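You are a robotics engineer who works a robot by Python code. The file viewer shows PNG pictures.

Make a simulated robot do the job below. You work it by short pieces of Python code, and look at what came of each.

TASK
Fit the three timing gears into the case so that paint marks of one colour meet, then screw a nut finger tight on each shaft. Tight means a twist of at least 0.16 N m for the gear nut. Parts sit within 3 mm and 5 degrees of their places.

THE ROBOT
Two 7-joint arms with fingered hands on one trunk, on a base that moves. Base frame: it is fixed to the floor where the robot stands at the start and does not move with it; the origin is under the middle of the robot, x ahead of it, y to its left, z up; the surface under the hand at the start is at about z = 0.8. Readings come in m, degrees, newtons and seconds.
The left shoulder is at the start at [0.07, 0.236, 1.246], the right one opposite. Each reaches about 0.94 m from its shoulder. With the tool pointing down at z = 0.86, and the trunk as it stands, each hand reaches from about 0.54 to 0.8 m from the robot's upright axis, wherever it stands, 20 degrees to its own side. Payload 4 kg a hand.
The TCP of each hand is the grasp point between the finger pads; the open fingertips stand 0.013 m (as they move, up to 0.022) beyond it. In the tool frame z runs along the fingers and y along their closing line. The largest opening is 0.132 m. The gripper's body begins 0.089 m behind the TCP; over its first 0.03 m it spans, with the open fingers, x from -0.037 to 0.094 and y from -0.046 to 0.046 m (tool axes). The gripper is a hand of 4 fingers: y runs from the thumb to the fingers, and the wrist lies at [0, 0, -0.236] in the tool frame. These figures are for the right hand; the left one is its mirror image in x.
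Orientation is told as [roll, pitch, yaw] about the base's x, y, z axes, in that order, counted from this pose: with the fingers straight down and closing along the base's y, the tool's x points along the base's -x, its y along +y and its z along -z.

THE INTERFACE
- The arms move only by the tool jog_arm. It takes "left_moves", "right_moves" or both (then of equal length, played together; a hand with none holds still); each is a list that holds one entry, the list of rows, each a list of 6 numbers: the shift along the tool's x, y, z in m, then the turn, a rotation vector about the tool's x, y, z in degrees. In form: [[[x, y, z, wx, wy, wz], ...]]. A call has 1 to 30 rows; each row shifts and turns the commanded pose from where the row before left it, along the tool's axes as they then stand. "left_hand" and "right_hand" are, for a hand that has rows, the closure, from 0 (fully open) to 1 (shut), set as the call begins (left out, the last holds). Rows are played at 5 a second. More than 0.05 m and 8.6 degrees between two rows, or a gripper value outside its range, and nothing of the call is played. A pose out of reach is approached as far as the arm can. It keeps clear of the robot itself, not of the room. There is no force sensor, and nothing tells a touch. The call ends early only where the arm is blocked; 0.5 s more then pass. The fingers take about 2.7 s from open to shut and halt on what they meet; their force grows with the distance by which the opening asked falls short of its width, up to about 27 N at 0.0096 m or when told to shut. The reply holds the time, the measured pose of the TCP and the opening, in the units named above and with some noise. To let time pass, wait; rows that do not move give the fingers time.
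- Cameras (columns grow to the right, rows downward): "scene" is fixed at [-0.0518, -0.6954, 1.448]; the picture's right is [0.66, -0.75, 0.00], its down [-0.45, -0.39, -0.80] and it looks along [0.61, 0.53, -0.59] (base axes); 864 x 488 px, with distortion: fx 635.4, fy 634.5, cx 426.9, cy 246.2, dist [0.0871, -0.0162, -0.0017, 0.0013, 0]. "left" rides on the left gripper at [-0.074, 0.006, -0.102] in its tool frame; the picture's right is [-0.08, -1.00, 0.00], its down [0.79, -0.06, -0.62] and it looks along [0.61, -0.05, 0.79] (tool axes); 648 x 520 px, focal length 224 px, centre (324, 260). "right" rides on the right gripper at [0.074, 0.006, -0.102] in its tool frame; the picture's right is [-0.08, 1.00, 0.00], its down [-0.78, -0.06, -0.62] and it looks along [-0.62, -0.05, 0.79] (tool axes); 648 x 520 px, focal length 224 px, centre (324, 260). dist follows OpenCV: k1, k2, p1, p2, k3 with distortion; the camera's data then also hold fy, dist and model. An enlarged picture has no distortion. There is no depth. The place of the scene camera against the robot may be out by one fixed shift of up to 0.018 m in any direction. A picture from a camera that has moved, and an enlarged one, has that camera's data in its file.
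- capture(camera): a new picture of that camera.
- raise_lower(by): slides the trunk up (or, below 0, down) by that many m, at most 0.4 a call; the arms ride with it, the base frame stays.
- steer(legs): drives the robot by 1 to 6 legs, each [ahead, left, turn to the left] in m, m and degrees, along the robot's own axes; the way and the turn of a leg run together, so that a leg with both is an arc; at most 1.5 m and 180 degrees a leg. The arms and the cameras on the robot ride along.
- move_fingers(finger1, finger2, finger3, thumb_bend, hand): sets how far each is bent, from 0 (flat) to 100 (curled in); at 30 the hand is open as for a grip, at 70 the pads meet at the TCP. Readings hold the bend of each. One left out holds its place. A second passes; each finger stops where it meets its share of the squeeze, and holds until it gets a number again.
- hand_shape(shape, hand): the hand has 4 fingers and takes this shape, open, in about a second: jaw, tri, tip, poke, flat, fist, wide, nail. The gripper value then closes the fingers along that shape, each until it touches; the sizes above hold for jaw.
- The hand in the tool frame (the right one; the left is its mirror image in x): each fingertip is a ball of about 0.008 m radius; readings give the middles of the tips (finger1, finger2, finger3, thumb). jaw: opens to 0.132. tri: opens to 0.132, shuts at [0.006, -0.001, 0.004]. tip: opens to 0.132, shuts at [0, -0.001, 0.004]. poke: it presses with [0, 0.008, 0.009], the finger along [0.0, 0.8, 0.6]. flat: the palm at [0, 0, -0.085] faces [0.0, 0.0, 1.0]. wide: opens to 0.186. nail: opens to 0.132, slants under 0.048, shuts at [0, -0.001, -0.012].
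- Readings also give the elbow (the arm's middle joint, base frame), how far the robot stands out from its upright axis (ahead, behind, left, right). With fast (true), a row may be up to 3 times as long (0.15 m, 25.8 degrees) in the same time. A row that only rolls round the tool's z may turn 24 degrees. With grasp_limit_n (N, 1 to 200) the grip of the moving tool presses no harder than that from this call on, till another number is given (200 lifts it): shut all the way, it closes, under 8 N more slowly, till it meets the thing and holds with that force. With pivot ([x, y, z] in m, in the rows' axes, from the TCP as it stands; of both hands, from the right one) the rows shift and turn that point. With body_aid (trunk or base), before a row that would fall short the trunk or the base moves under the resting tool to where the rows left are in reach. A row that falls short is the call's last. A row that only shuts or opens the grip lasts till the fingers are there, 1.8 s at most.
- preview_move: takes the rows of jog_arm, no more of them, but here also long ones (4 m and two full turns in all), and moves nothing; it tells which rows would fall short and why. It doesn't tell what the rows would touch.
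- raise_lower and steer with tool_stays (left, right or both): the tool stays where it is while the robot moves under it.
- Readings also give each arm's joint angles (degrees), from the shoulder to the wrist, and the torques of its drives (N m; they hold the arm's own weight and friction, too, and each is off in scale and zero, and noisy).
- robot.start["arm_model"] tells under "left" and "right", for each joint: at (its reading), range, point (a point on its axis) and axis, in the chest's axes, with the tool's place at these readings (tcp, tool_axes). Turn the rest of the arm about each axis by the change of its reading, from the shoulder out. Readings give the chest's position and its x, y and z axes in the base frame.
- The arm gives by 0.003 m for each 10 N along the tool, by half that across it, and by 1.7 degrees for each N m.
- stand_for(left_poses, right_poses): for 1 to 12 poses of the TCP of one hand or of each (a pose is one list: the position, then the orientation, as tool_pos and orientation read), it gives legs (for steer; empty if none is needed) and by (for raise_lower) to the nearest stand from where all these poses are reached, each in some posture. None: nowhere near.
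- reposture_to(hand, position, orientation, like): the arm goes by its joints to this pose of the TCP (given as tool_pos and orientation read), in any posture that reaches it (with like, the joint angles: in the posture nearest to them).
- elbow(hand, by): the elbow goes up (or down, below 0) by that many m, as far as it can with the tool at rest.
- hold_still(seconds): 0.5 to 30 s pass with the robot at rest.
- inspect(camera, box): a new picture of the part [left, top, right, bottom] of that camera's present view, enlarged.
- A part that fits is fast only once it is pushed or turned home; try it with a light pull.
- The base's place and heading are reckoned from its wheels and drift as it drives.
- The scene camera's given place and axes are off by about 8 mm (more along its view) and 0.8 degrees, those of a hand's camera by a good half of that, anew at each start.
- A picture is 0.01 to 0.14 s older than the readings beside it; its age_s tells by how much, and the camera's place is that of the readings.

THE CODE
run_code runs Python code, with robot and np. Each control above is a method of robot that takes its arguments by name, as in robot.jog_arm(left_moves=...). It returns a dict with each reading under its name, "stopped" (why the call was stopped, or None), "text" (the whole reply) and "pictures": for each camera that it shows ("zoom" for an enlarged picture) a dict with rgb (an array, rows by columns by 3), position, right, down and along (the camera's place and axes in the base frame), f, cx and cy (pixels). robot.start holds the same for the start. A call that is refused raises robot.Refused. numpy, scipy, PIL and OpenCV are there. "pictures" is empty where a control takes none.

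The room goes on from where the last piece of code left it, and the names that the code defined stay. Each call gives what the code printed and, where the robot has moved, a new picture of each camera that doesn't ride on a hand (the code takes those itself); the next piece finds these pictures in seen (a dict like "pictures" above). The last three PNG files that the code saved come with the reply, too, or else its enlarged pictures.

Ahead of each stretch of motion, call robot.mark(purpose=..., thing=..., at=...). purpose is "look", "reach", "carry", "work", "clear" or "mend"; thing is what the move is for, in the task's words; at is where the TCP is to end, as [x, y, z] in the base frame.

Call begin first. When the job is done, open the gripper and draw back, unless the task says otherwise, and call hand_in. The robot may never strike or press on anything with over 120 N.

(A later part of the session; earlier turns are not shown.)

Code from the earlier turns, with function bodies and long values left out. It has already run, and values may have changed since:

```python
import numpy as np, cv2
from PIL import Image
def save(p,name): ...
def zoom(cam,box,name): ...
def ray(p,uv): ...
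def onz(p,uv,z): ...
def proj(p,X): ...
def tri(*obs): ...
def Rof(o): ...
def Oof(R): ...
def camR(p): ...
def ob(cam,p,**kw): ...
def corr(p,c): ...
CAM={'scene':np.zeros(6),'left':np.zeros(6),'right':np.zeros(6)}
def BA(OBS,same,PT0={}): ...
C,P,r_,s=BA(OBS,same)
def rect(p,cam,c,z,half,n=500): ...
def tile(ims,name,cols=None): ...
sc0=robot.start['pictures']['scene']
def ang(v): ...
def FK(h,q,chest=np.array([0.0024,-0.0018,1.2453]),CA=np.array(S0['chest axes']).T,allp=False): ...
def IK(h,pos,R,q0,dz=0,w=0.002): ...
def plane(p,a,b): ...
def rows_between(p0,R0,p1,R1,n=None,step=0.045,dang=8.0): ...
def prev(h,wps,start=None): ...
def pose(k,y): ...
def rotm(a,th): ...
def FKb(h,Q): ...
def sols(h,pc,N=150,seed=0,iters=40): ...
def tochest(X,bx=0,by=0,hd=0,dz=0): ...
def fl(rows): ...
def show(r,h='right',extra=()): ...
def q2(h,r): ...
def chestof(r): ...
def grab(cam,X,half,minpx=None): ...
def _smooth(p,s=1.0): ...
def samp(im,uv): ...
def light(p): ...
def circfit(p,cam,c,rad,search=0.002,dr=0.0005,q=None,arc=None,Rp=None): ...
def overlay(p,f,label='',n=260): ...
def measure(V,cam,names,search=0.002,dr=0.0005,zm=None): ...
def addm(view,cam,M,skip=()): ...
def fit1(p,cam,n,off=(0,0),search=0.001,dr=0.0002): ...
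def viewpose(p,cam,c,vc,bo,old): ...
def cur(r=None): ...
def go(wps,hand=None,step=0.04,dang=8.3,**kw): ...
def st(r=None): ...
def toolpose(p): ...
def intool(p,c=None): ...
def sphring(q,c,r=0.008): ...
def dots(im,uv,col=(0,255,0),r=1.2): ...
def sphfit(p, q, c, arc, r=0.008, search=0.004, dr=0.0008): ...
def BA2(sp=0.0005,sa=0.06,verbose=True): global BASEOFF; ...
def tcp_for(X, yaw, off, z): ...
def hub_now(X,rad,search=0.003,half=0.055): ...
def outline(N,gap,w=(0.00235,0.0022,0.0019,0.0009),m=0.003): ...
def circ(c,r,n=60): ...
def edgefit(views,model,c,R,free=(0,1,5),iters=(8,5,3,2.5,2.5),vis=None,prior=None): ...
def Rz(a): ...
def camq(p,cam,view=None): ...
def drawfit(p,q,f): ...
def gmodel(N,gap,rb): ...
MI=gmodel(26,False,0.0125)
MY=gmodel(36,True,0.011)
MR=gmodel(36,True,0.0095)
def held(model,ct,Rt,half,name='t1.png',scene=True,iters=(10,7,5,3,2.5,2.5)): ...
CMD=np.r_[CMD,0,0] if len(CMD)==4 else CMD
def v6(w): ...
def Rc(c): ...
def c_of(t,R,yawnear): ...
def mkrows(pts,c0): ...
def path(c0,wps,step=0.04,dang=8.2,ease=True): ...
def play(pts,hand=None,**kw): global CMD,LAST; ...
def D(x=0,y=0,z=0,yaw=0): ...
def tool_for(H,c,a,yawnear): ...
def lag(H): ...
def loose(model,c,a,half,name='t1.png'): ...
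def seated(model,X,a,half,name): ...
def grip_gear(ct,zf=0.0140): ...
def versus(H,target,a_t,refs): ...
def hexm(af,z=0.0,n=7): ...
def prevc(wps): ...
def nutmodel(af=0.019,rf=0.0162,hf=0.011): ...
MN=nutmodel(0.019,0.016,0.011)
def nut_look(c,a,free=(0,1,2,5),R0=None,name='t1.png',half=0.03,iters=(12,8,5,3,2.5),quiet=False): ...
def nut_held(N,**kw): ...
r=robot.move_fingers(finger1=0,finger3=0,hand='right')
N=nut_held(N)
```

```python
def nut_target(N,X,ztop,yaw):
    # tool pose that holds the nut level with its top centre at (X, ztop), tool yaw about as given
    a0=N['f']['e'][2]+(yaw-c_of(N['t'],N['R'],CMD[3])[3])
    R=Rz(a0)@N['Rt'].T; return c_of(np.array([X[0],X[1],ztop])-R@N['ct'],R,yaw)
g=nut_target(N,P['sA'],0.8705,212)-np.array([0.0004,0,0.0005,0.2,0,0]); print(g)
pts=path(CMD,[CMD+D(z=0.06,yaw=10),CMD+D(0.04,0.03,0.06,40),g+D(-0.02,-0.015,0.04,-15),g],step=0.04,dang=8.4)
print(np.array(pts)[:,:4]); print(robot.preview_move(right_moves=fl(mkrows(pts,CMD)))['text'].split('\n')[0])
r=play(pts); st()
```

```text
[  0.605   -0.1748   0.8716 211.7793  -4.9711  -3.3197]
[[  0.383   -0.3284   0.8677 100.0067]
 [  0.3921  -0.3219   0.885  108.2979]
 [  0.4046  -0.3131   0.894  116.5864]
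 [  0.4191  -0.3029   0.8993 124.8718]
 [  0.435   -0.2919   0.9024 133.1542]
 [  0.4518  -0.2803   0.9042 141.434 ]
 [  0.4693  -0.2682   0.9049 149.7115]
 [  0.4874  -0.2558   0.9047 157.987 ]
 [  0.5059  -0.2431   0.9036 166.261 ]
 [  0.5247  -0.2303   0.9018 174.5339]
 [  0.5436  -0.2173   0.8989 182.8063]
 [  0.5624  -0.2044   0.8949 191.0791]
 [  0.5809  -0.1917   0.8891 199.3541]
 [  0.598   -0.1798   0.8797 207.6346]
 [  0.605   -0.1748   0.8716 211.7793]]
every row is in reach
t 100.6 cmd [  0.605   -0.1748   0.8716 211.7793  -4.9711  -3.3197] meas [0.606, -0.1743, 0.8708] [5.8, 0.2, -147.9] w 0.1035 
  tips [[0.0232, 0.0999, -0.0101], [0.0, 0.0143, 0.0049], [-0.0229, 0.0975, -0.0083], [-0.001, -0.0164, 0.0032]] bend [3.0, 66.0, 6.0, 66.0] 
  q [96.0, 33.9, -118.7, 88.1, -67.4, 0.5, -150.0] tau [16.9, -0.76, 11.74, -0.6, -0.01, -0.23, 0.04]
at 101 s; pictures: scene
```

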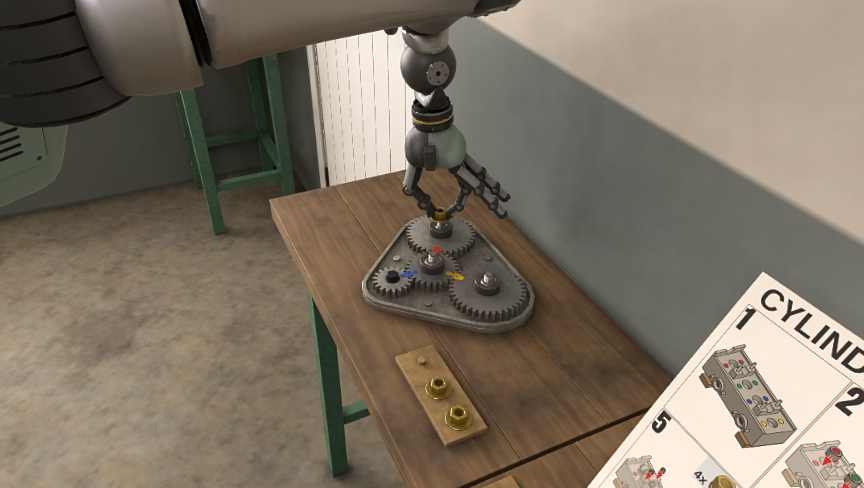

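```python
SEAT={'sA':(MR,np.r_[P['sA'][:2],0.8265],211.65,0.066),'sB':(MY,np.r_[P['sB'][:2],0.8265],100.9,0.066),'sI':(MI,np.r_[P['sI'][:2],0.8265],156.65,0.052)}
def view_off(s_,name='t3.png',quiet=False):
    model,c,a,half=SEAT[s_]; model=(model[0][:-80],model[1][:-80])
    p=grab('right',c,half); v=[(p,camq(p,'right'))]
    f=edgefit(v,model,c,Rz(a),free=(0,1,5),iters=(10,7,5)); f=edgefit(v,model,f['c'],f['R'],free=(0,1,2,5),iters=(5,4,3,2.5))
    if not quiet: print(' gear seen off by mm',np.round((f['c']-c)*1e3,2),'angle',np.round(f['e'][2],2),'med',round(f['med'],2),f['n'])
    if name: Image.fromarray(drawfit(*v[0],f)).save(name)
    return f['c']-c
def nut_scene(c,R0,name='t2.png',free=(0,1,5)):
    s=grab('scene',np.array(c)-[0,0,0.008],0.02); v=[(s,camq(s,'scene'))]
    f=edgefit(v,MN,c,R0,free=free,iters=(6,4,3,2.5)); im=drawfit(*v[0],f)
    if name: Image.fromarray(cv2.resize(im[93:393,282:582],None,fx=2,fy=2,interpolation=cv2.INTER_CUBIC)).save(name)
    print(' scene nut',f['c'],np.round(f['e'],1),round(f['med'],2),f['n']); return f
N=nut_held(N); off=view_off('sA'); c=N['f']['c']-off; print('nut top',c,'bottom centre',c-N['f']['R'][:,2]*0.013,'stud',P['sA'])
fs=nut_scene(c,N['f']['R'])
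```

```text
nut [ 0.6055 -0.1747  0.8698] [  1.6   1.1 125.1] med 0.25 60 in tool [ 0.0002 -0.0002  0.0022] lag [0.0003 0.     0.0004 0.3267 0.1043 0.0253]
 gear seen off by mm [ 0.52 -1.29 -0.53] angle -148.8 med 0.29 297
nut top [ 0.6049 -0.1734  0.8703] bottom centre [ 0.6048 -0.1738  0.8573] stud [ 0.6058 -0.175   0.8523]
 scene nut [ 0.6041 -0.1741  0.8703] [  1.6   1.1 133.1] 0.23 74
at 101 s; pictures: t1.png, t3.png, t2.png
```

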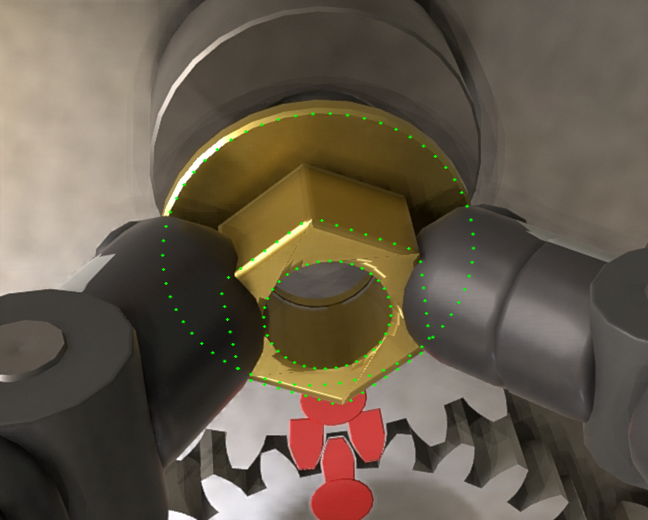

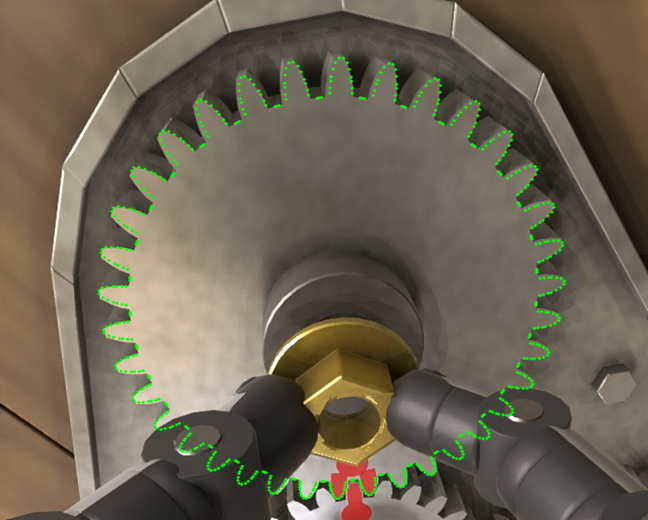

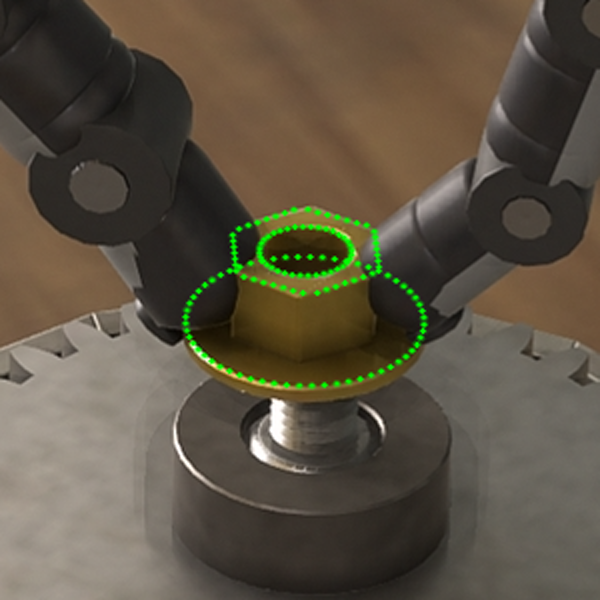

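```python
c=CMD+D(0.0012,-0.0011)
r=play([c+D(z=-z) for z in (0.001,0.003,0.005,0.0068)]); st()
```

```text
t 102.3 cmd [  0.6062  -0.1759   0.8648 211.7793  -4.9711  -3.3197] meas [0.6066, -0.1757, 0.8645] [5.8, 0.3, -148.0] w 0.1036 
  tips [[0.0232, 0.0999, -0.0101], [0.0, 0.0143, 0.0049], [-0.0229, 0.0975, -0.0083], [-0.001, -0.0164, 0.0032]] bend [3.0, 67.0, 6.0, 66.0] 
  q [95.3, 34.0, -119.0, 87.6, -66.7, 0.1, -150.4] tau [16.49, 0.24, 10.42, -0.87, -0.61, -0.27, -0.02]
at 102 s; pictures: scene
```

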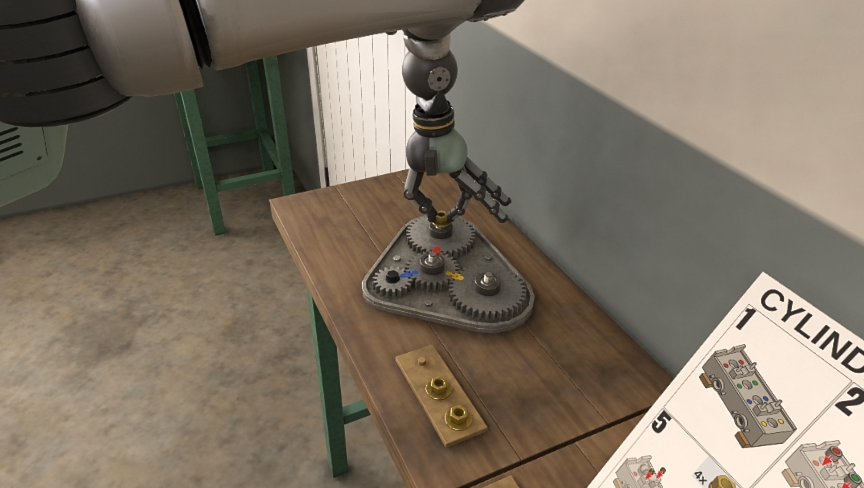

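```python
N=nut_held(N); off=view_off('sA',name=None); c=N['f']['c']-off; print('nut top',c,'bottom centre',c-N['f']['R'][:,2]*0.013,'stud',P['sA'])
fs=nut_scene(c,N['f']['R'])
```

```text
nut [ 0.6051 -0.1745  0.8633] [  0.4   1.6 125.6] med 0.34 69 in tool [ 0.0002 -0.0004  0.0022] lag [-0.0012  0.0012  0.0007  0.3951  0.3081 -0.1078]
 gear seen off by mm [-0.57  0.75 -0.05] angle -148.58 med 0.31 284
nut top [ 0.6057 -0.1753  0.8633] bottom centre [ 0.6058 -0.1756  0.8503] stud [ 0.6058 -0.175   0.8523]
 scene nut [ 0.6049 -0.176   0.8633] [  0.4   1.6 130.3] 0.21 73
at 102 s; pictures: t1.png, t2.png
```

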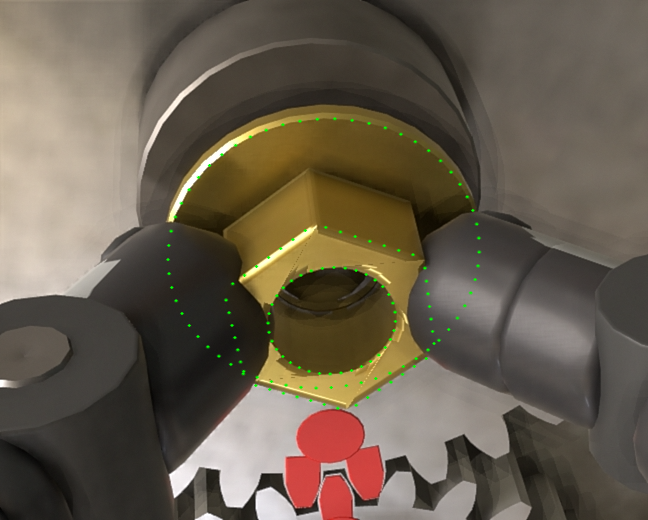

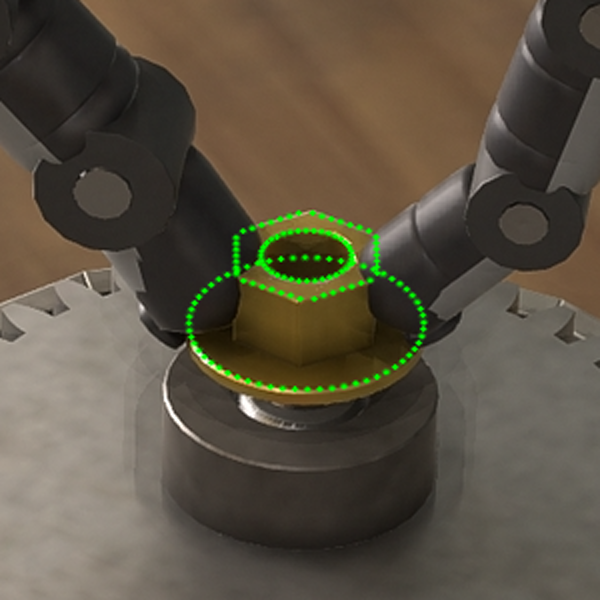

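```python
def cone(N,deg,dz0,pitch=0.00175,step=8.4):
    d=-(N['R']@N['ct'])[:2]; ax=CMD[:2]-d; n=int(np.ceil(abs(deg)/step)); pts=[]
    for i in range(1,n+1):
        th=deg*i/n; R2=Rz(th)[:2,:2]
        pts.append(np.r_[ax+R2@d,CMD[2]-dz0*min(1,i/4)+pitch*th/360,CMD[3]+th,R2@CMD[4:]])
    return pts
pts=cone(N,-250,0.0014); print(robot.preview_move(right_moves=fl(mkrows(pts,CMD)))['text'].split('\n')[0])
robot.mark(purpose='work',thing='first nut',at=list(map(float,pts[-1][:3])))
r=play(pts); st()
```

```text
every row is in reach
t 108.7 cmd [  0.6065  -0.1757   0.8621 -38.2207   4.8197  -3.5359] meas [0.6068, -0.1733, 0.8643] [6.2, 0.4, -38.4] w 0.11 
  tips [[0.022, 0.1036, -0.0142], [0.0004, 0.0134, 0.004], [-0.0221, 0.101, -0.0117], [-0.0003, -0.0182, 0.0037]] bend [0.0, 67.0, 3.0, 66.0] 
  q [79.4, 44.3, -92.6, 87.3, -73.3, -6.6, 87.9] tau [14.17, 2.98, 11.09, 0.32, -1.04, -0.09, 0.03]
at 109 s; pictures: scene
```

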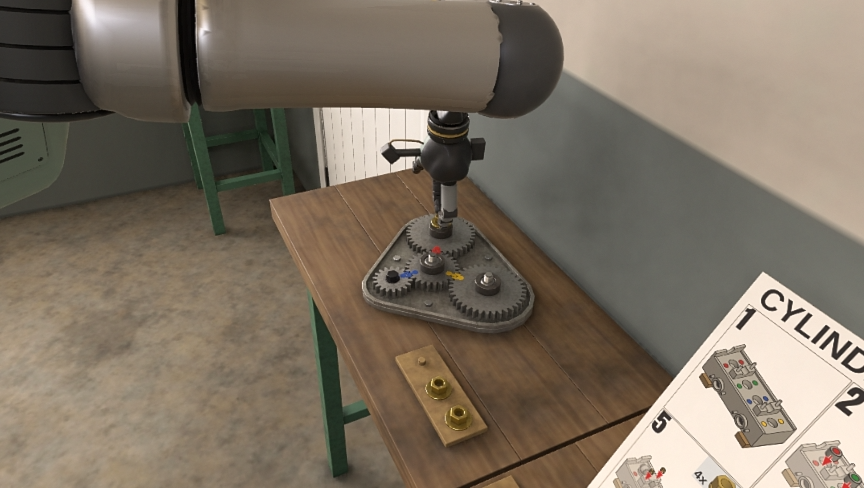

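```python
N=nut_held(N); off=view_off('sA',name='t3.png'); c=N['f']['c']-off; print('nut top',c,'stud',P['sA'])
fs=nut_scene(c,N['f']['R'])
```

```text
nut [ 0.6061 -0.1732  0.8614] [  -0.7    0.9 -127.7] med 0.35 39 in tool [ 0.0009 -0.0012  0.0029] lag [0.0009 0.0026 0.0022 0.104  0.2923 0.0421]
 gear seen off by mm [ 0.94  0.98 -0.68] angle -147.96 med 0.27 273
nut top [ 0.6052 -0.1742  0.862 ] stud [ 0.6058 -0.175   0.8523]
 scene nut [ 0.6041 -0.1737  0.862 ] [  -0.7    0.9 -124.8] 0.37 41
at 109 s; pictures: t1.png, t3.png, t2.png
```

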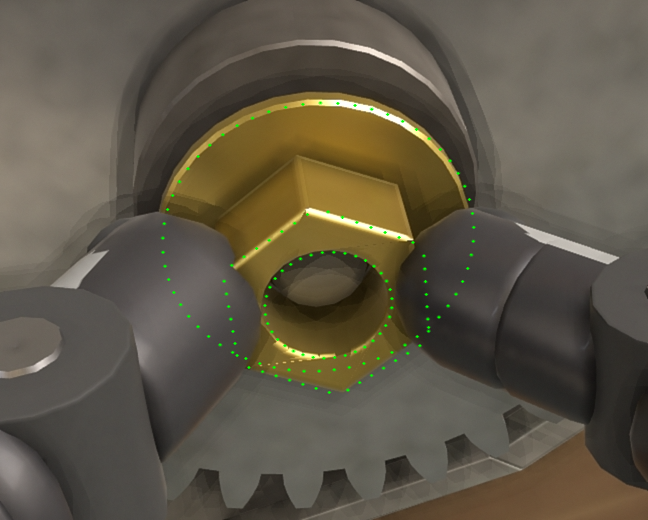

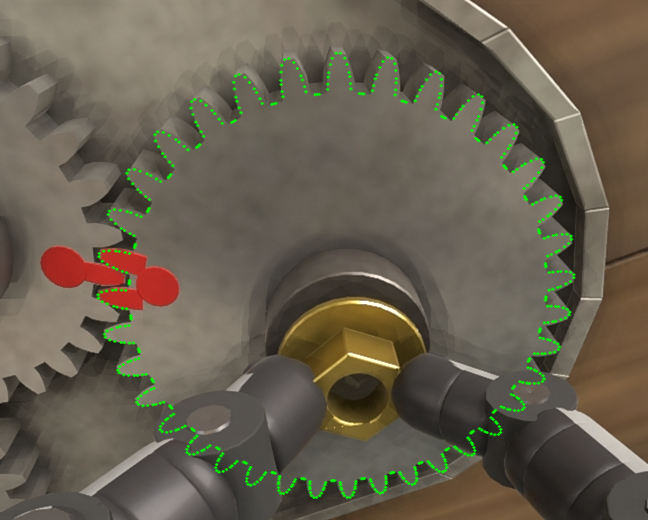

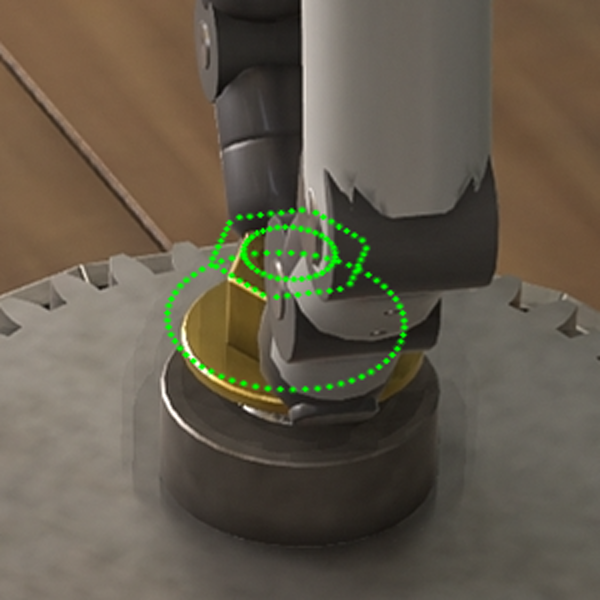

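```python
cs=corr(light(sc0),CAM['scene']); a=onz(cs,(448,160),0.8005); b=onz(cs,(671,377),0.8005); d=(b-a)[:2]/np.linalg.norm((b-a)[:2]); n=np.array([-d[1],d[0]]); print(a,b,n)
for k in ('sA','sB','sI'): print(k,'to the far edge of the bench',abs((P[k]-a)[:2]@n))
r=robot.move_fingers(finger2=59,thumb_bend=59,hand='right'); LAST=r; st()
```

```text
[ 0.8372 -0.0028  0.8005] [ 0.586  -0.5814  0.8005] [ 0.9173 -0.3982]
sA to the far edge of the bench 0.1436992080084401
sB to the far edge of the bench 0.14433919395440858
sI to the far edge of the bench 0.19663603239394592
t 109.9 cmd [  0.6065  -0.1757   0.8621 -38.2207   4.8197  -3.5359] meas [0.6049, -0.1763, 0.8635] [6.1, 0.2, -38.1] w 0.1203 
  tips [[0.022, 0.1036, -0.0142], [0.0004, 0.0264, 0.0049], [-0.0221, 0.101, -0.0117], [0.0002, -0.0278, 0.0036]] bend [0.0, 59.0, 3.0, 59.0] 
  q [79.3, 44.5, -92.6, 87.5, -73.3, -6.7, 87.8] tau [15.21, 1.33, 13.3, 0.69, 0.24, 0.06, -0.05]
at 110 s; pictures: scene
```

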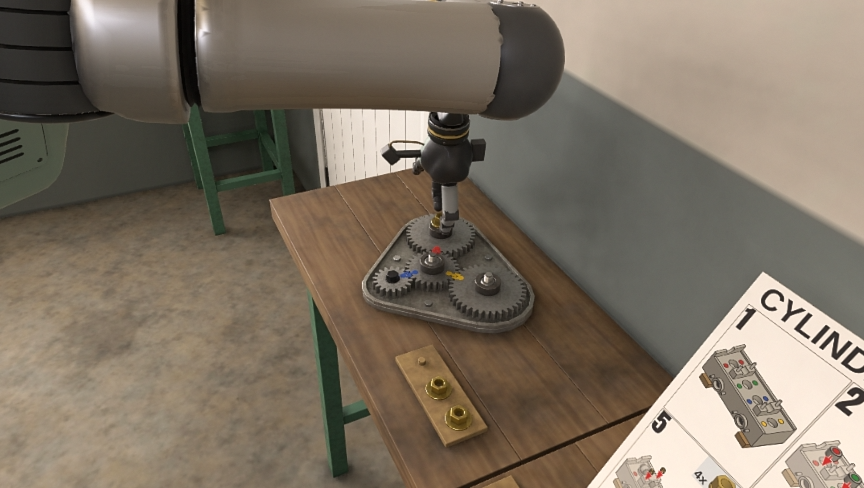

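```python
N=nut_held(N); off=view_off('sA',name=None); c=N['f']['c']-off; print('nut top',c,'stud',P['sA'],'tool true',N['t']-off)
fs=nut_scene(c,N['f']['R'])
```

```text
nut [ 0.6036 -0.1763  0.8609] [  -1.3    0.7 -106.7] med 0.34 37 in tool [ 0.0018 -0.0019  0.0028] lag [-0.0005 -0.0004  0.0017  0.2796  0.1714 -0.0318]
 gear seen off by mm [ 1.63  0.33 -0.74] angle -148.6 med 0.27 290
nut top [ 0.602  -0.1766  0.8616] stud [ 0.6058 -0.175   0.8523] tool true [ 0.6044 -0.1764  0.8646]
 scene nut [ 0.603  -0.1773  0.8616] [  -1.3    0.7 -121.6] 0.22 63
at 110 s; pictures: t1.png, t2.png
```

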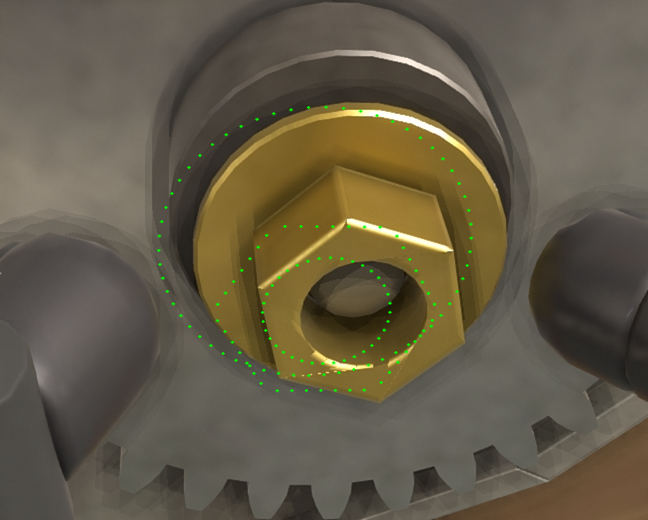

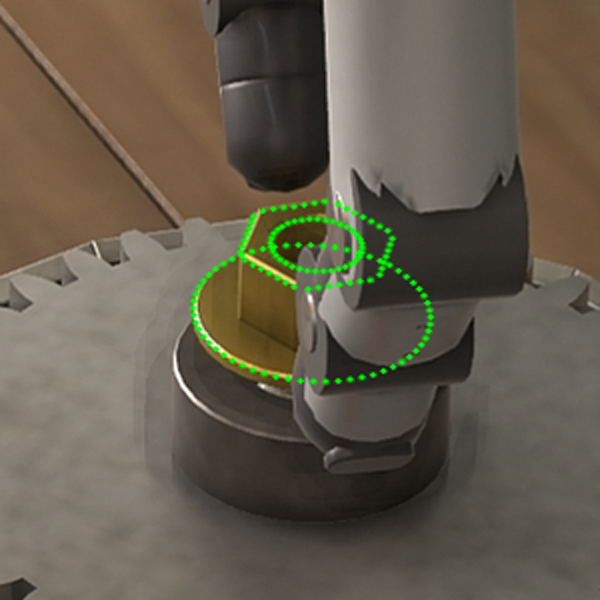

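```python
def escore(p,q,model,c,R):
    im=_smooth(p,1.5); X=c+model[0]@R.T; Nn=model[1]@R.T; e=0.00022
    g=np.linalg.norm(samp(im,proj(q,X+Nn*e))-samp(im,proj(q,X-Nn*e)),axis=1); return np.mean(g/(g+20))
def on_stud(s_,zr=(0.851,0.866),name='t1.png',quiet=False):
    off=view_off(s_,name=None,quiet=quiet); X=np.r_[P[s_][:2],np.mean(zr)]+off
    p=grab('right',X-[0,0,0.004],0.03); q=camq(p,'right'); t,R=toolpose(p)
    best=max((escore(p,q,MN,np.r_[X[:2],z+off[2]],Rz(a)),z,a) for z in np.arange(zr[0],zr[1],0.0004) for a in range(0,60,4))
    f=edgefit([(p,q)],MN,np.r_[X[:2],best[1]+off[2]],Rz(best[2]),free=(0,1,5),iters=(8,5,3))
    f=edgefit([(p,q)],MN,f['c'],f['R'],free=(0,1,2,5),iters=(4,3,2.5))
    c=f['c']-off; o=q['position']-off
    # height where the line of sight to the nut's centre passes the stud's axis
    d=c-o; k=((P[s_]-o)[:2]@d[:2])/(d[:2]@d[:2]); zt=(o+k*d)[2]
    im=drawfit(p,q,f)
    if name: Image.fromarray(im).save(name)
    out=dict(z=zt,zf=c[2],a=f['e'][2]%60,t=t-off,R=R,im=im,med=f['med'],xy=(c-P[s_])[:2])
    print(f"nut top {zt:.4f} (by size {c[2]:.4f}) flats {out['a']:.1f} xy {np.round(out['xy']*1e3,1)} med {f['med']:.2f} | tool-stud mm {np.round((out['t']-P[s_])[:2]*1e3,1)} tool z {out['t'][2]:.4f} (cmd {CMD[2]:.4f}) yaw {c_of(t,R,CMD[3])[3]:.1f}")
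    return out
K=on_stud('sA')
```

```text
gear seen off by mm [ 1.62  0.33 -0.72] angle -148.61 med 0.27 306
nut top 0.8601 (by size 0.8602) flats 56.1 xy [-0.  0.] med 0.16 | tool-stud mm [-1.4 -1.5] tool z 0.8645 (cmd 0.8621) yaw -37.9
at 110 s; pictures: t1.png
```

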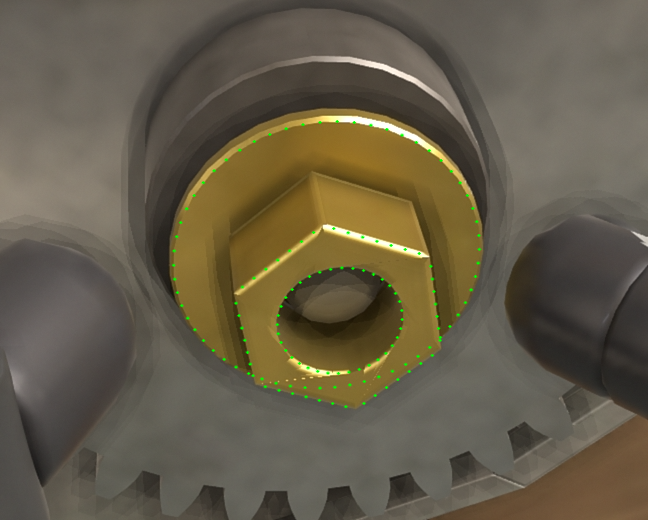

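```python
def roll(c,yaw,step=23.5):
    d=yaw-c[3]; n=max(1,int(np.ceil(abs(d)/step))); w=np.r_[0.5,np.ones(n-1),0.5] if n>=3 else np.ones(n)
    return [c+D(yaw=d*u) for u in np.cumsum(w)/w.sum()]
c=CMD.copy(); c[4:]=0; c[:2]-=(K['t']-P['sA'])[:2]*0.8; c[2]=0.8612; c[3]+=4
robot.mark(purpose='work',thing='first nut',at=list(map(float,c[:3])))
pts=[c]+roll(c,205.8)
r=play(pts); st()
```

```text
t 112.9 cmd [  0.6076  -0.1745   0.8612 205.8      0.       0.    ] meas [0.6062, -0.1749, 0.8628] [0.0, -0.3, -153.8] w 0.1199 
  tips [[0.022, 0.1036, -0.0142], [0.0004, 0.0264, 0.0049], [-0.0221, 0.101, -0.0117], [0.0002, -0.0278, 0.0036]] bend [0.0, 59.0, 3.0, 59.0] 
  q [101.4, 32.3, -130.4, 86.4, -56.4, 11.8, -144.1] tau [16.42, -2.48, 10.24, -1.85, -0.12, 0.0, 0.08]
at 113 s; pictures: scene
```

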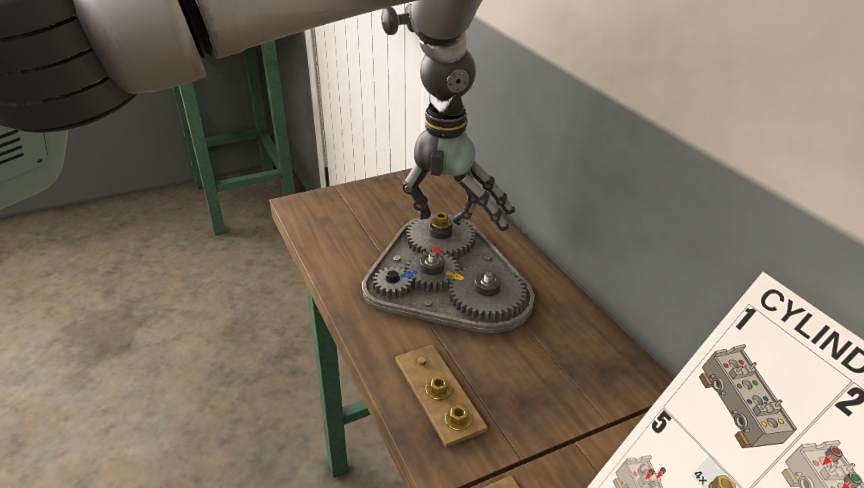

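```python
K=on_stud('sA'); save(grab('scene',P['sA'],0.02),'t2.png')
```

```text
gear seen off by mm [ 0.83 -0.29  0.34] angle -148.65 med 0.29 290
nut top 0.8597 (by size 0.8599) flats 56.0 xy [ 0.2 -0.1] med 0.25 | tool-stud mm [ 0.7 -0.3] tool z 0.8636 (cmd 0.8612) yaw 206.3
at 113 s; pictures: t1.png, t2.png
```

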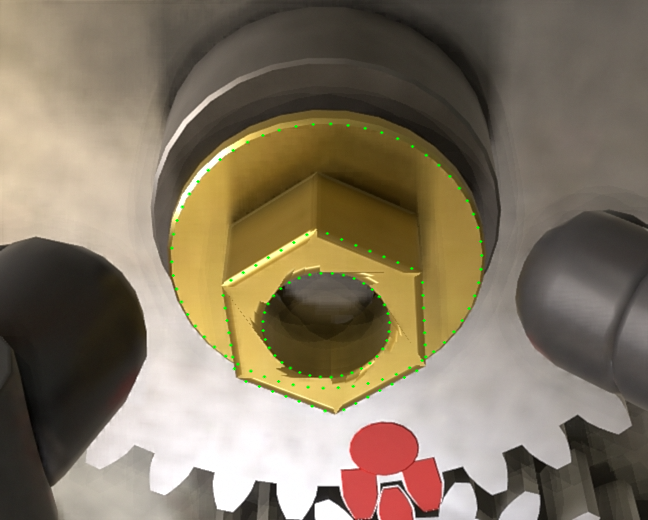

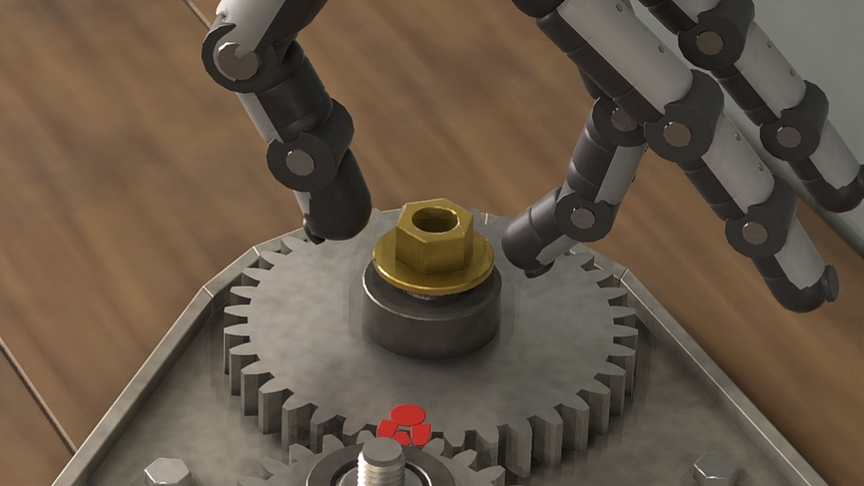

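```python
r=play([CMD+D(-0.0005,0.0002,-0.0018)])
r=robot.move_fingers(finger2=72,thumb_bend=72,hand='right'); LAST=r; st()
def stroke(deg,pitch,step=20):
    pts=roll(CMD,CMD[3]-deg,step); y0=CMD[3]
    return [p_+D(z=pitch*(p_[3]-y0)/360) for p_ in pts]
pts=stroke(300,0.00175)
robot.mark(purpose='work',thing='first nut',at=list(map(float,pts[-1][:3])))
N=nut_look(np.r_[P['sA'][:2],0.8598],56,name='t2.png')
try:
    r=play(pts); st()
except robot.Refused as e: print('refused',e)
```

```text
t 114.7 cmd [  0.6071  -0.1743   0.8594 205.8      0.       0.    ] meas [0.6064, -0.1732, 0.8623] [-0.1, -0.2, -154.1] w 0.1079 
  tips [[0.022, 0.1036, -0.0142], [0.0001, 0.0188, 0.0064], [-0.0221, 0.101, -0.0117], [0.0001, -0.0147, 0.005]] bend [0.0, 63.0, 3.0, 68.0] 
  q [101.3, 32.1, -130.3, 86.3, -56.3, 11.7, -143.8] tau [15.78, -0.7, 8.07, -2.06, -0.48, -0.58, -0.02]
nut [ 0.6055 -0.1744  0.86  ] [ 0.   0.  65.9] med 0.29 25 in tool [-0.0025 -0.0009  0.0028] lag [0.001  0.0003 0.0034 0.3337 0.024  0.1801]
t 118.2 cmd [  0.6071  -0.1743   0.8579 -94.2      0.       0.    ] meas [0.6042, -0.1771, 0.8615] [0.2, 0.1, -94.1] w 0.1075 
  tips [[0.022, 0.1036, -0.0142], [0.0001, 0.0188, 0.0064], [-0.0221, 0.101, -0.0117], [0.0001, -0.0147, 0.005]] bend [0.0, 63.0, 3.0, 68.0] 
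  q [85.1, 38.4, -101.8, 82.6, -74.7, -2.1, 146.3] tau [15.94, -0.59, 13.03, -0.94, 1.16, -0.83, 0.01]
at 118 s; pictures: scene, t2.png
```

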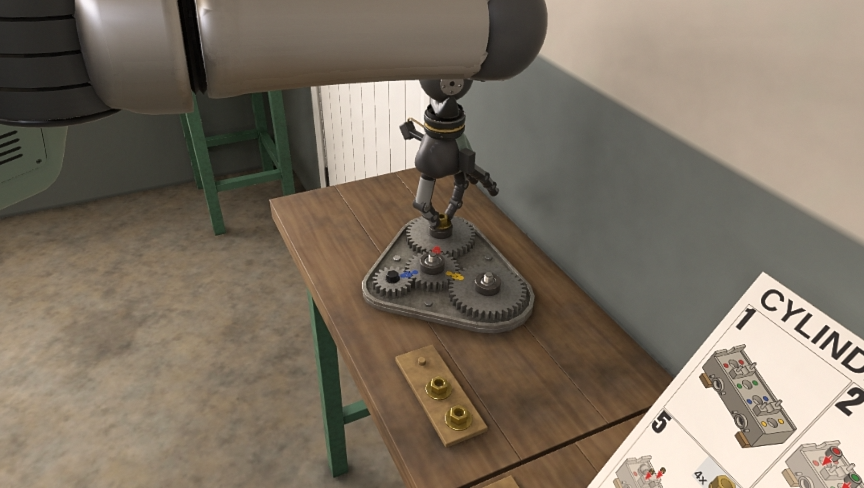

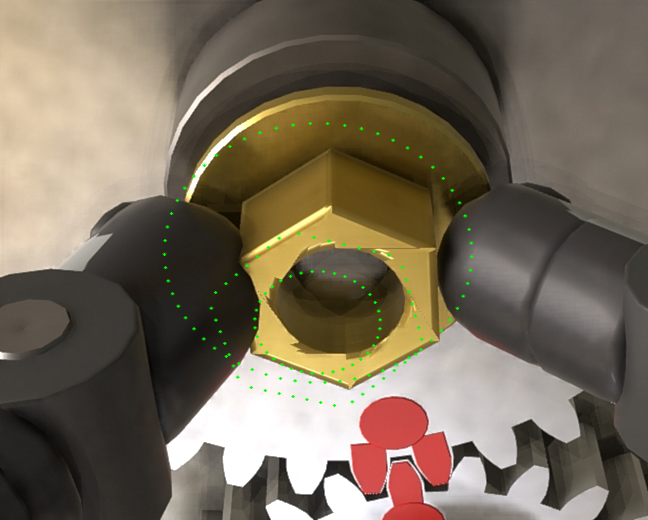

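```python
K=on_stud('sA'); save(grab('scene',P['sA'],0.02),'t2.png')
```

```text
gear seen off by mm [ 0.32 -0.47 -0.47] angle -148.83 med 0.24 257
nut top 0.8585 (by size 0.8585) flats 7.9 xy [ 0.2 -0.1] med 0.27 | tool-stud mm [-1.7 -0.7] tool z 0.8622 (cmd 0.8579) yaw -93.9
at 118 s; pictures: t1.png, t2.png
```

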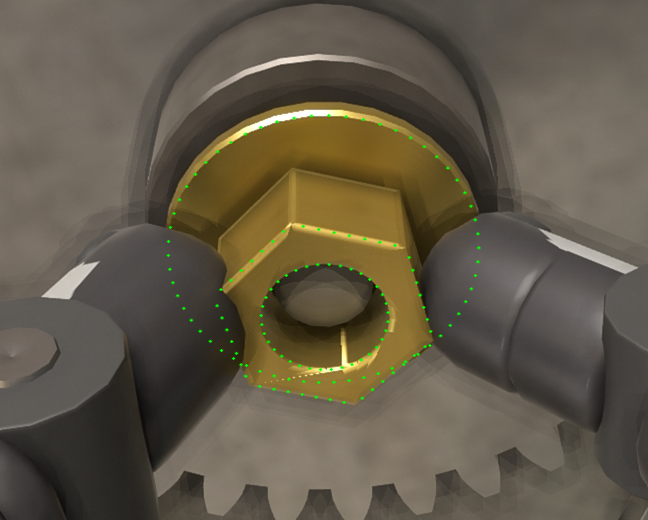

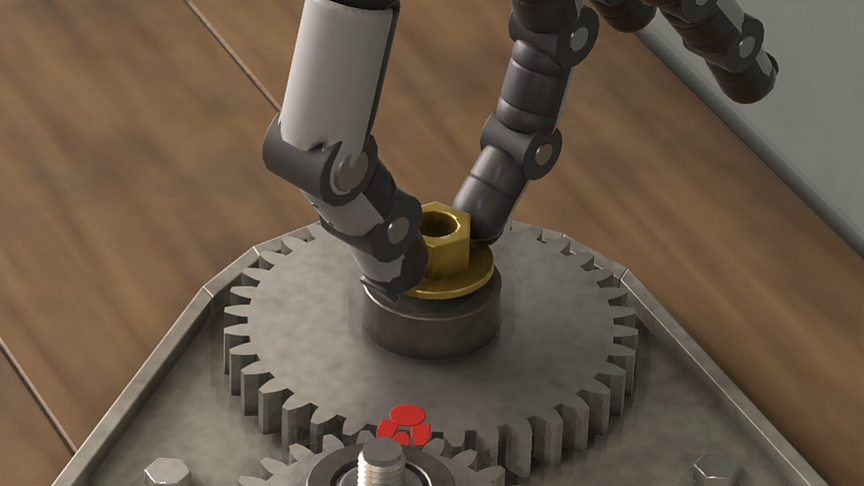

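```python
def start_yaw(a,ymax=222):
    y=a-90-0.35; return y+60*np.floor((ymax-y)/60)
def wind_back(K,s_,zoff,ymax=222,dxy=(0,0),thing='nut',hz=0.0038):
    global LAST
    LAST=robot.move_fingers(finger2=59,thumb_bend=59,hand='right')
    pts=roll(CMD,start_yaw(K['a'],ymax)); dz=K['z']+hz-zoff-CMD[2]; n=len(pts)
    pts=[p_+D(dxy[0],dxy[1],dz)*(i+1)/n for i,p_ in enumerate(pts)]
    return play(pts)
def pinch(v=72):
    global LAST
    LAST=robot.move_fingers(finger2=v,thumb_bend=v,hand='right'); tp=LAST['right_fingertips']; print(' pinch',tp[1],tp[3],LAST['right_bend'])
robot.mark(purpose='work',thing='first nut',at=[0.607,-0.1743,0.8585])
r=wind_back(K,'sA',0.0024); st()
K=on_stud('sA',name=None); i0=K['im']
pinch(); K1=on_stud('sA',name=None)
r=play(stroke(300,0.00175)); st()
K=on_stud('sA',name=None); tile([i0,K1['im'],K['im']],'t1.png')
```

```text
t 122.8 cmd [  0.6071  -0.1743   0.8599 217.5039   0.       0.    ] meas [0.6063, -0.1738, 0.8598] [-0.1, -0.2, -142.4] w 0.1201 
  tips [[0.022, 0.1036, -0.0142], [0.0003, 0.0255, 0.0052], [-0.0221, 0.101, -0.0117], [-0.0001, -0.0285, 0.0044]] bend [0.0, 59.0, 3.0, 59.0] 
  q [101.4, 32.0, -130.8, 86.4, -55.8, 11.8, -155.2] tau [16.37, -1.62, 10.12, -1.78, 0.09, -0.01, 0.0]
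 gear seen off by mm [ 0.95 -1.84 -0.95] angle -148.54 med 0.32 295
nut top 0.8584 (by size 0.8587) flats 8.2 xy [ 0.3 -0.1] med 0.28 | tool-stud mm [0.6 0.7] tool z 0.8614 (cmd 0.8599) yaw 217.7
 pinch [-0.0001, 0.018, 0.0062] [-0.0004, -0.0147, 0.0051] [0.0, 63.0, 3.0, 68.0]
 gear seen off by mm [ 0.1  -0.08 -1.08] angle -148.67 med 0.32 273
nut top 0.8584 (by size 0.8585) flats 8.2 xy [ 0.2 -0.1] med 0.29 | tool-stud mm [-0.1  1.7] tool z 0.8623 (cmd 0.8599) yaw 217.6
t 127.6 cmd [  0.6071  -0.1743   0.8585 -82.4961   0.       0.    ] meas [0.6049, -0.1764, 0.8595] [-0.1, 0.1, -82.9] w 0.1077 
  tips [[0.022, 0.1036, -0.0142], [-0.0001, 0.018, 0.0062], [-0.0221, 0.101, -0.0117], [-0.0004, -0.0147, 0.0051]] bend [0.0, 64.0, 3.0, 68.0] 
  q [84.2, 38.2, -101.1, 81.7, -74.6, -2.4, 134.4] tau [15.55, -0.63, 12.06, -0.75, 1.08, -0.76, -0.01]
 gear seen off by mm [ 0.79 -0.23 -0.64] angle -148.97 med 0.27 277
nut top 0.8572 (by size 0.8569) flats 12.6 xy [ 0.3 -0.2] med 0.24 | tool-stud mm [-1.3 -0.5] tool z 0.8609 (cmd 0.8585) yaw -82.8
at 128 s; pictures: scene, t1.png
```

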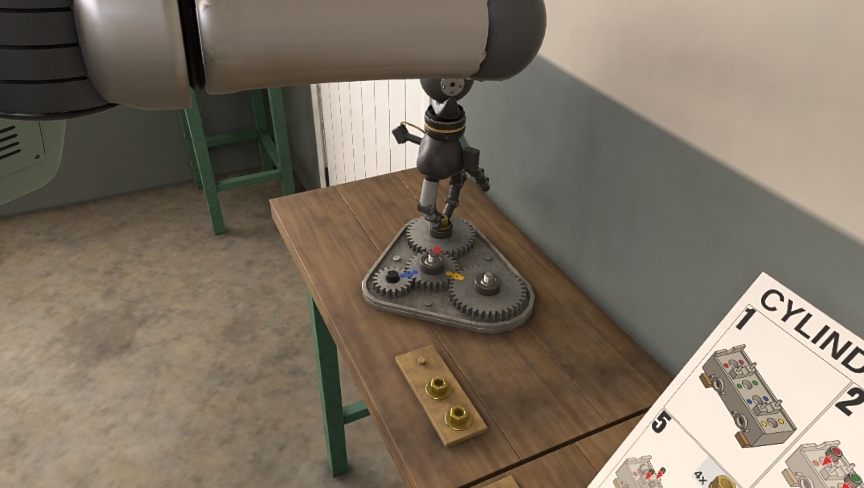

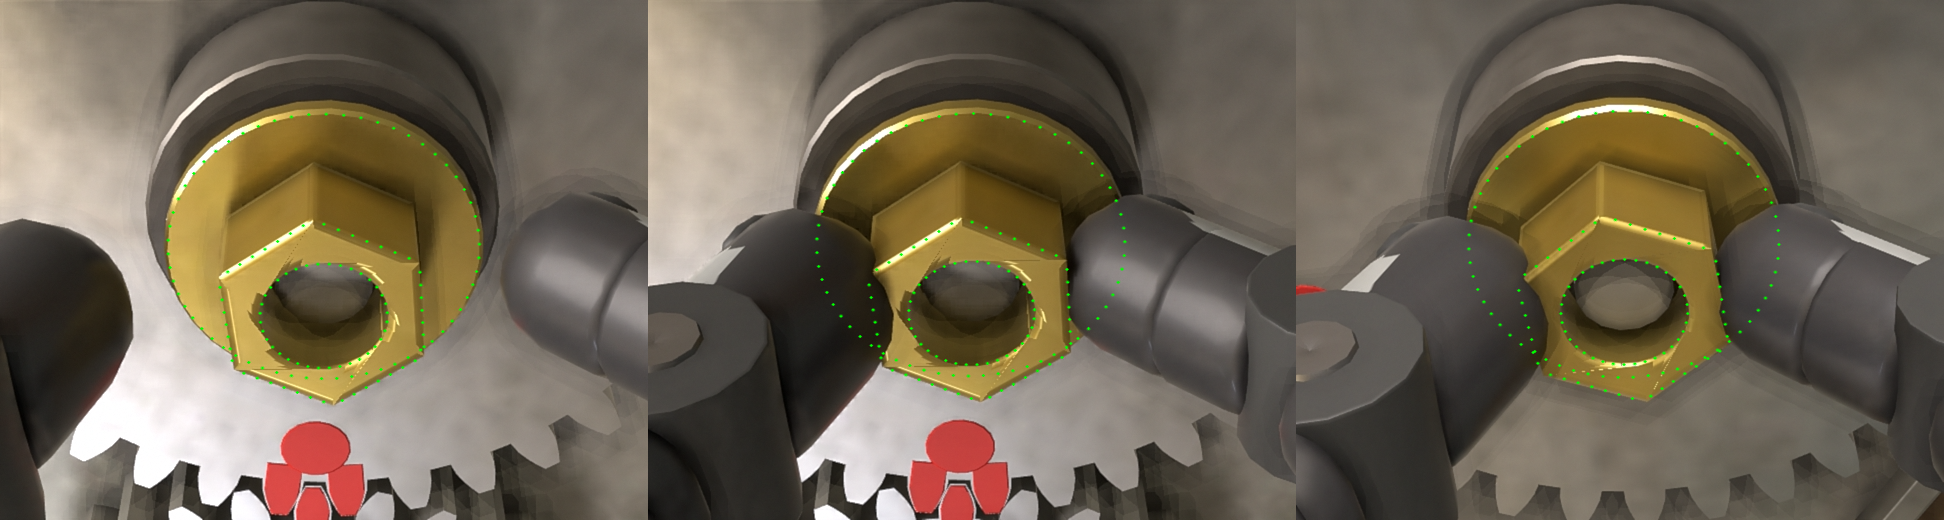

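```python
def wind_back(K,s_,zoff,ymax=223,dxy=(0,0),hz=0.0032,**kw):
    global LAST
    LAST=robot.move_fingers(finger2=59,thumb_bend=59,hand='right')
    pts=roll(CMD,start_yaw(K['a'],ymax)); dz=K['z']+hz-zoff-CMD[2]; n=len(pts)
    pts=[p_+D(dxy[0],dxy[1],dz)*(i+1)/n for i,p_ in enumerate(pts)]
    return play(pts,**kw)
def pinch(f=67,t=67):
    global LAST
    LAST=robot.move_fingers(finger2=f,thumb_bend=t,hand='right'); tp=LAST['right_fingertips']; print(' pinch',tp[1],tp[3],LAST['right_bend'],LAST['right_joint torques'])
ims=[]
for i in range(2):
    robot.mark(purpose='work',thing='first nut',at=[0.607,-0.1743,float(K['z'])])
    wind_back(K,'sA',0.0016,grasp_limit_n=200); pinch(); K1=on_stud('sA',name=None,quiet=True)
    r=play(stroke(303,0.00175)); st()
    K=on_stud('sA',name=None,quiet=True); ims+=[K1['im'],K['im']]
    if K1['z']-K['z']<0.0009: break
tile(ims,'t1.png',2); save(grab('scene',P['sA'],0.02),'t2.png')
```

```text
pinch [-0.0007, 0.0178, 0.0075] [0.0006, -0.0161, 0.0043] [0.0, 64.0, 0.0, 67.0] [15.63, -2.06, 9.36, -1.84, -0.02, -0.35, 0.12]
nut top 0.8570 (by size 0.8571) flats 14.5 xy [ 0.2 -0.1] med 0.22 | tool-stud mm [0.2 1.1] tool z 0.8613 (cmd 0.8588) yaw 222.4
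t 137.0 cmd [  0.6071  -0.1743   0.8573 -80.7873   0.       0.    ] meas [0.6086, -0.1741, 0.8572] [0.3, 0.2, -80.9] w 0.1101 
  tips [[0.022, 0.1036, -0.0142], [-0.0005, 0.0159, 0.0055], [-0.0228, 0.1044, -0.0128], [-0.0003, -0.0174, 0.0038]] bend [0.0, 65.0, 0.0, 66.0] 
  q [85.1, 38.2, -102.4, 82.2, -73.8, -1.9, 133.0] tau [15.21, -0.01, 11.5, 0.39, 0.42, 0.1, 0.0]
nut top 0.8558 (by size 0.8559) flats 11.6 xy [0.2 0.1] med 0.35 | tool-stud mm [1.1 0.8] tool z 0.8591 (cmd 0.8573) yaw -80.8
 pinch [0.0004, 0.0169, 0.0068] [-0.0001, -0.0158, 0.0045] [0.0, 64.0, 0.0, 67.0] [16.06, -1.47, 8.81, -1.99, -0.14, -0.6, 0.04]
nut top 0.8556 (by size 0.8557) flats 11.3 xy [ 0.2 -0.2] med 0.32 | tool-stud mm [0.3 0.5] tool z 0.8601 (cmd 0.8574) yaw 221.1
t 146.6 cmd [  0.6071  -0.1743   0.8559 -81.7671   0.       0.    ] meas [0.6072, -0.1744, 0.8569] [0.1, 0.3, -82.3] w 0.1097 
  tips [[0.022, 0.1036, -0.0142], [0.0004, 0.0171, 0.0055], [-0.0228, 0.1044, -0.0128], [0.0007, -0.0169, 0.0057]] bend [0.0, 64.0, 0.0, 67.0] 
  q [83.7, 38.3, -100.5, 81.7, -74.6, -2.9, 133.5] tau [15.04, -1.18, 10.79, 0.17, 0.12, 0.28, -0.06]
nut top 0.8543 (by size 0.8544) flats 12.8 xy [0.1 0. ] med 0.23 | tool-stud mm [0.1 0.3] tool z 0.8580 (cmd 0.8559) yaw -82.1
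at 147 s; pictures: scene, t1.png, t2.png
```

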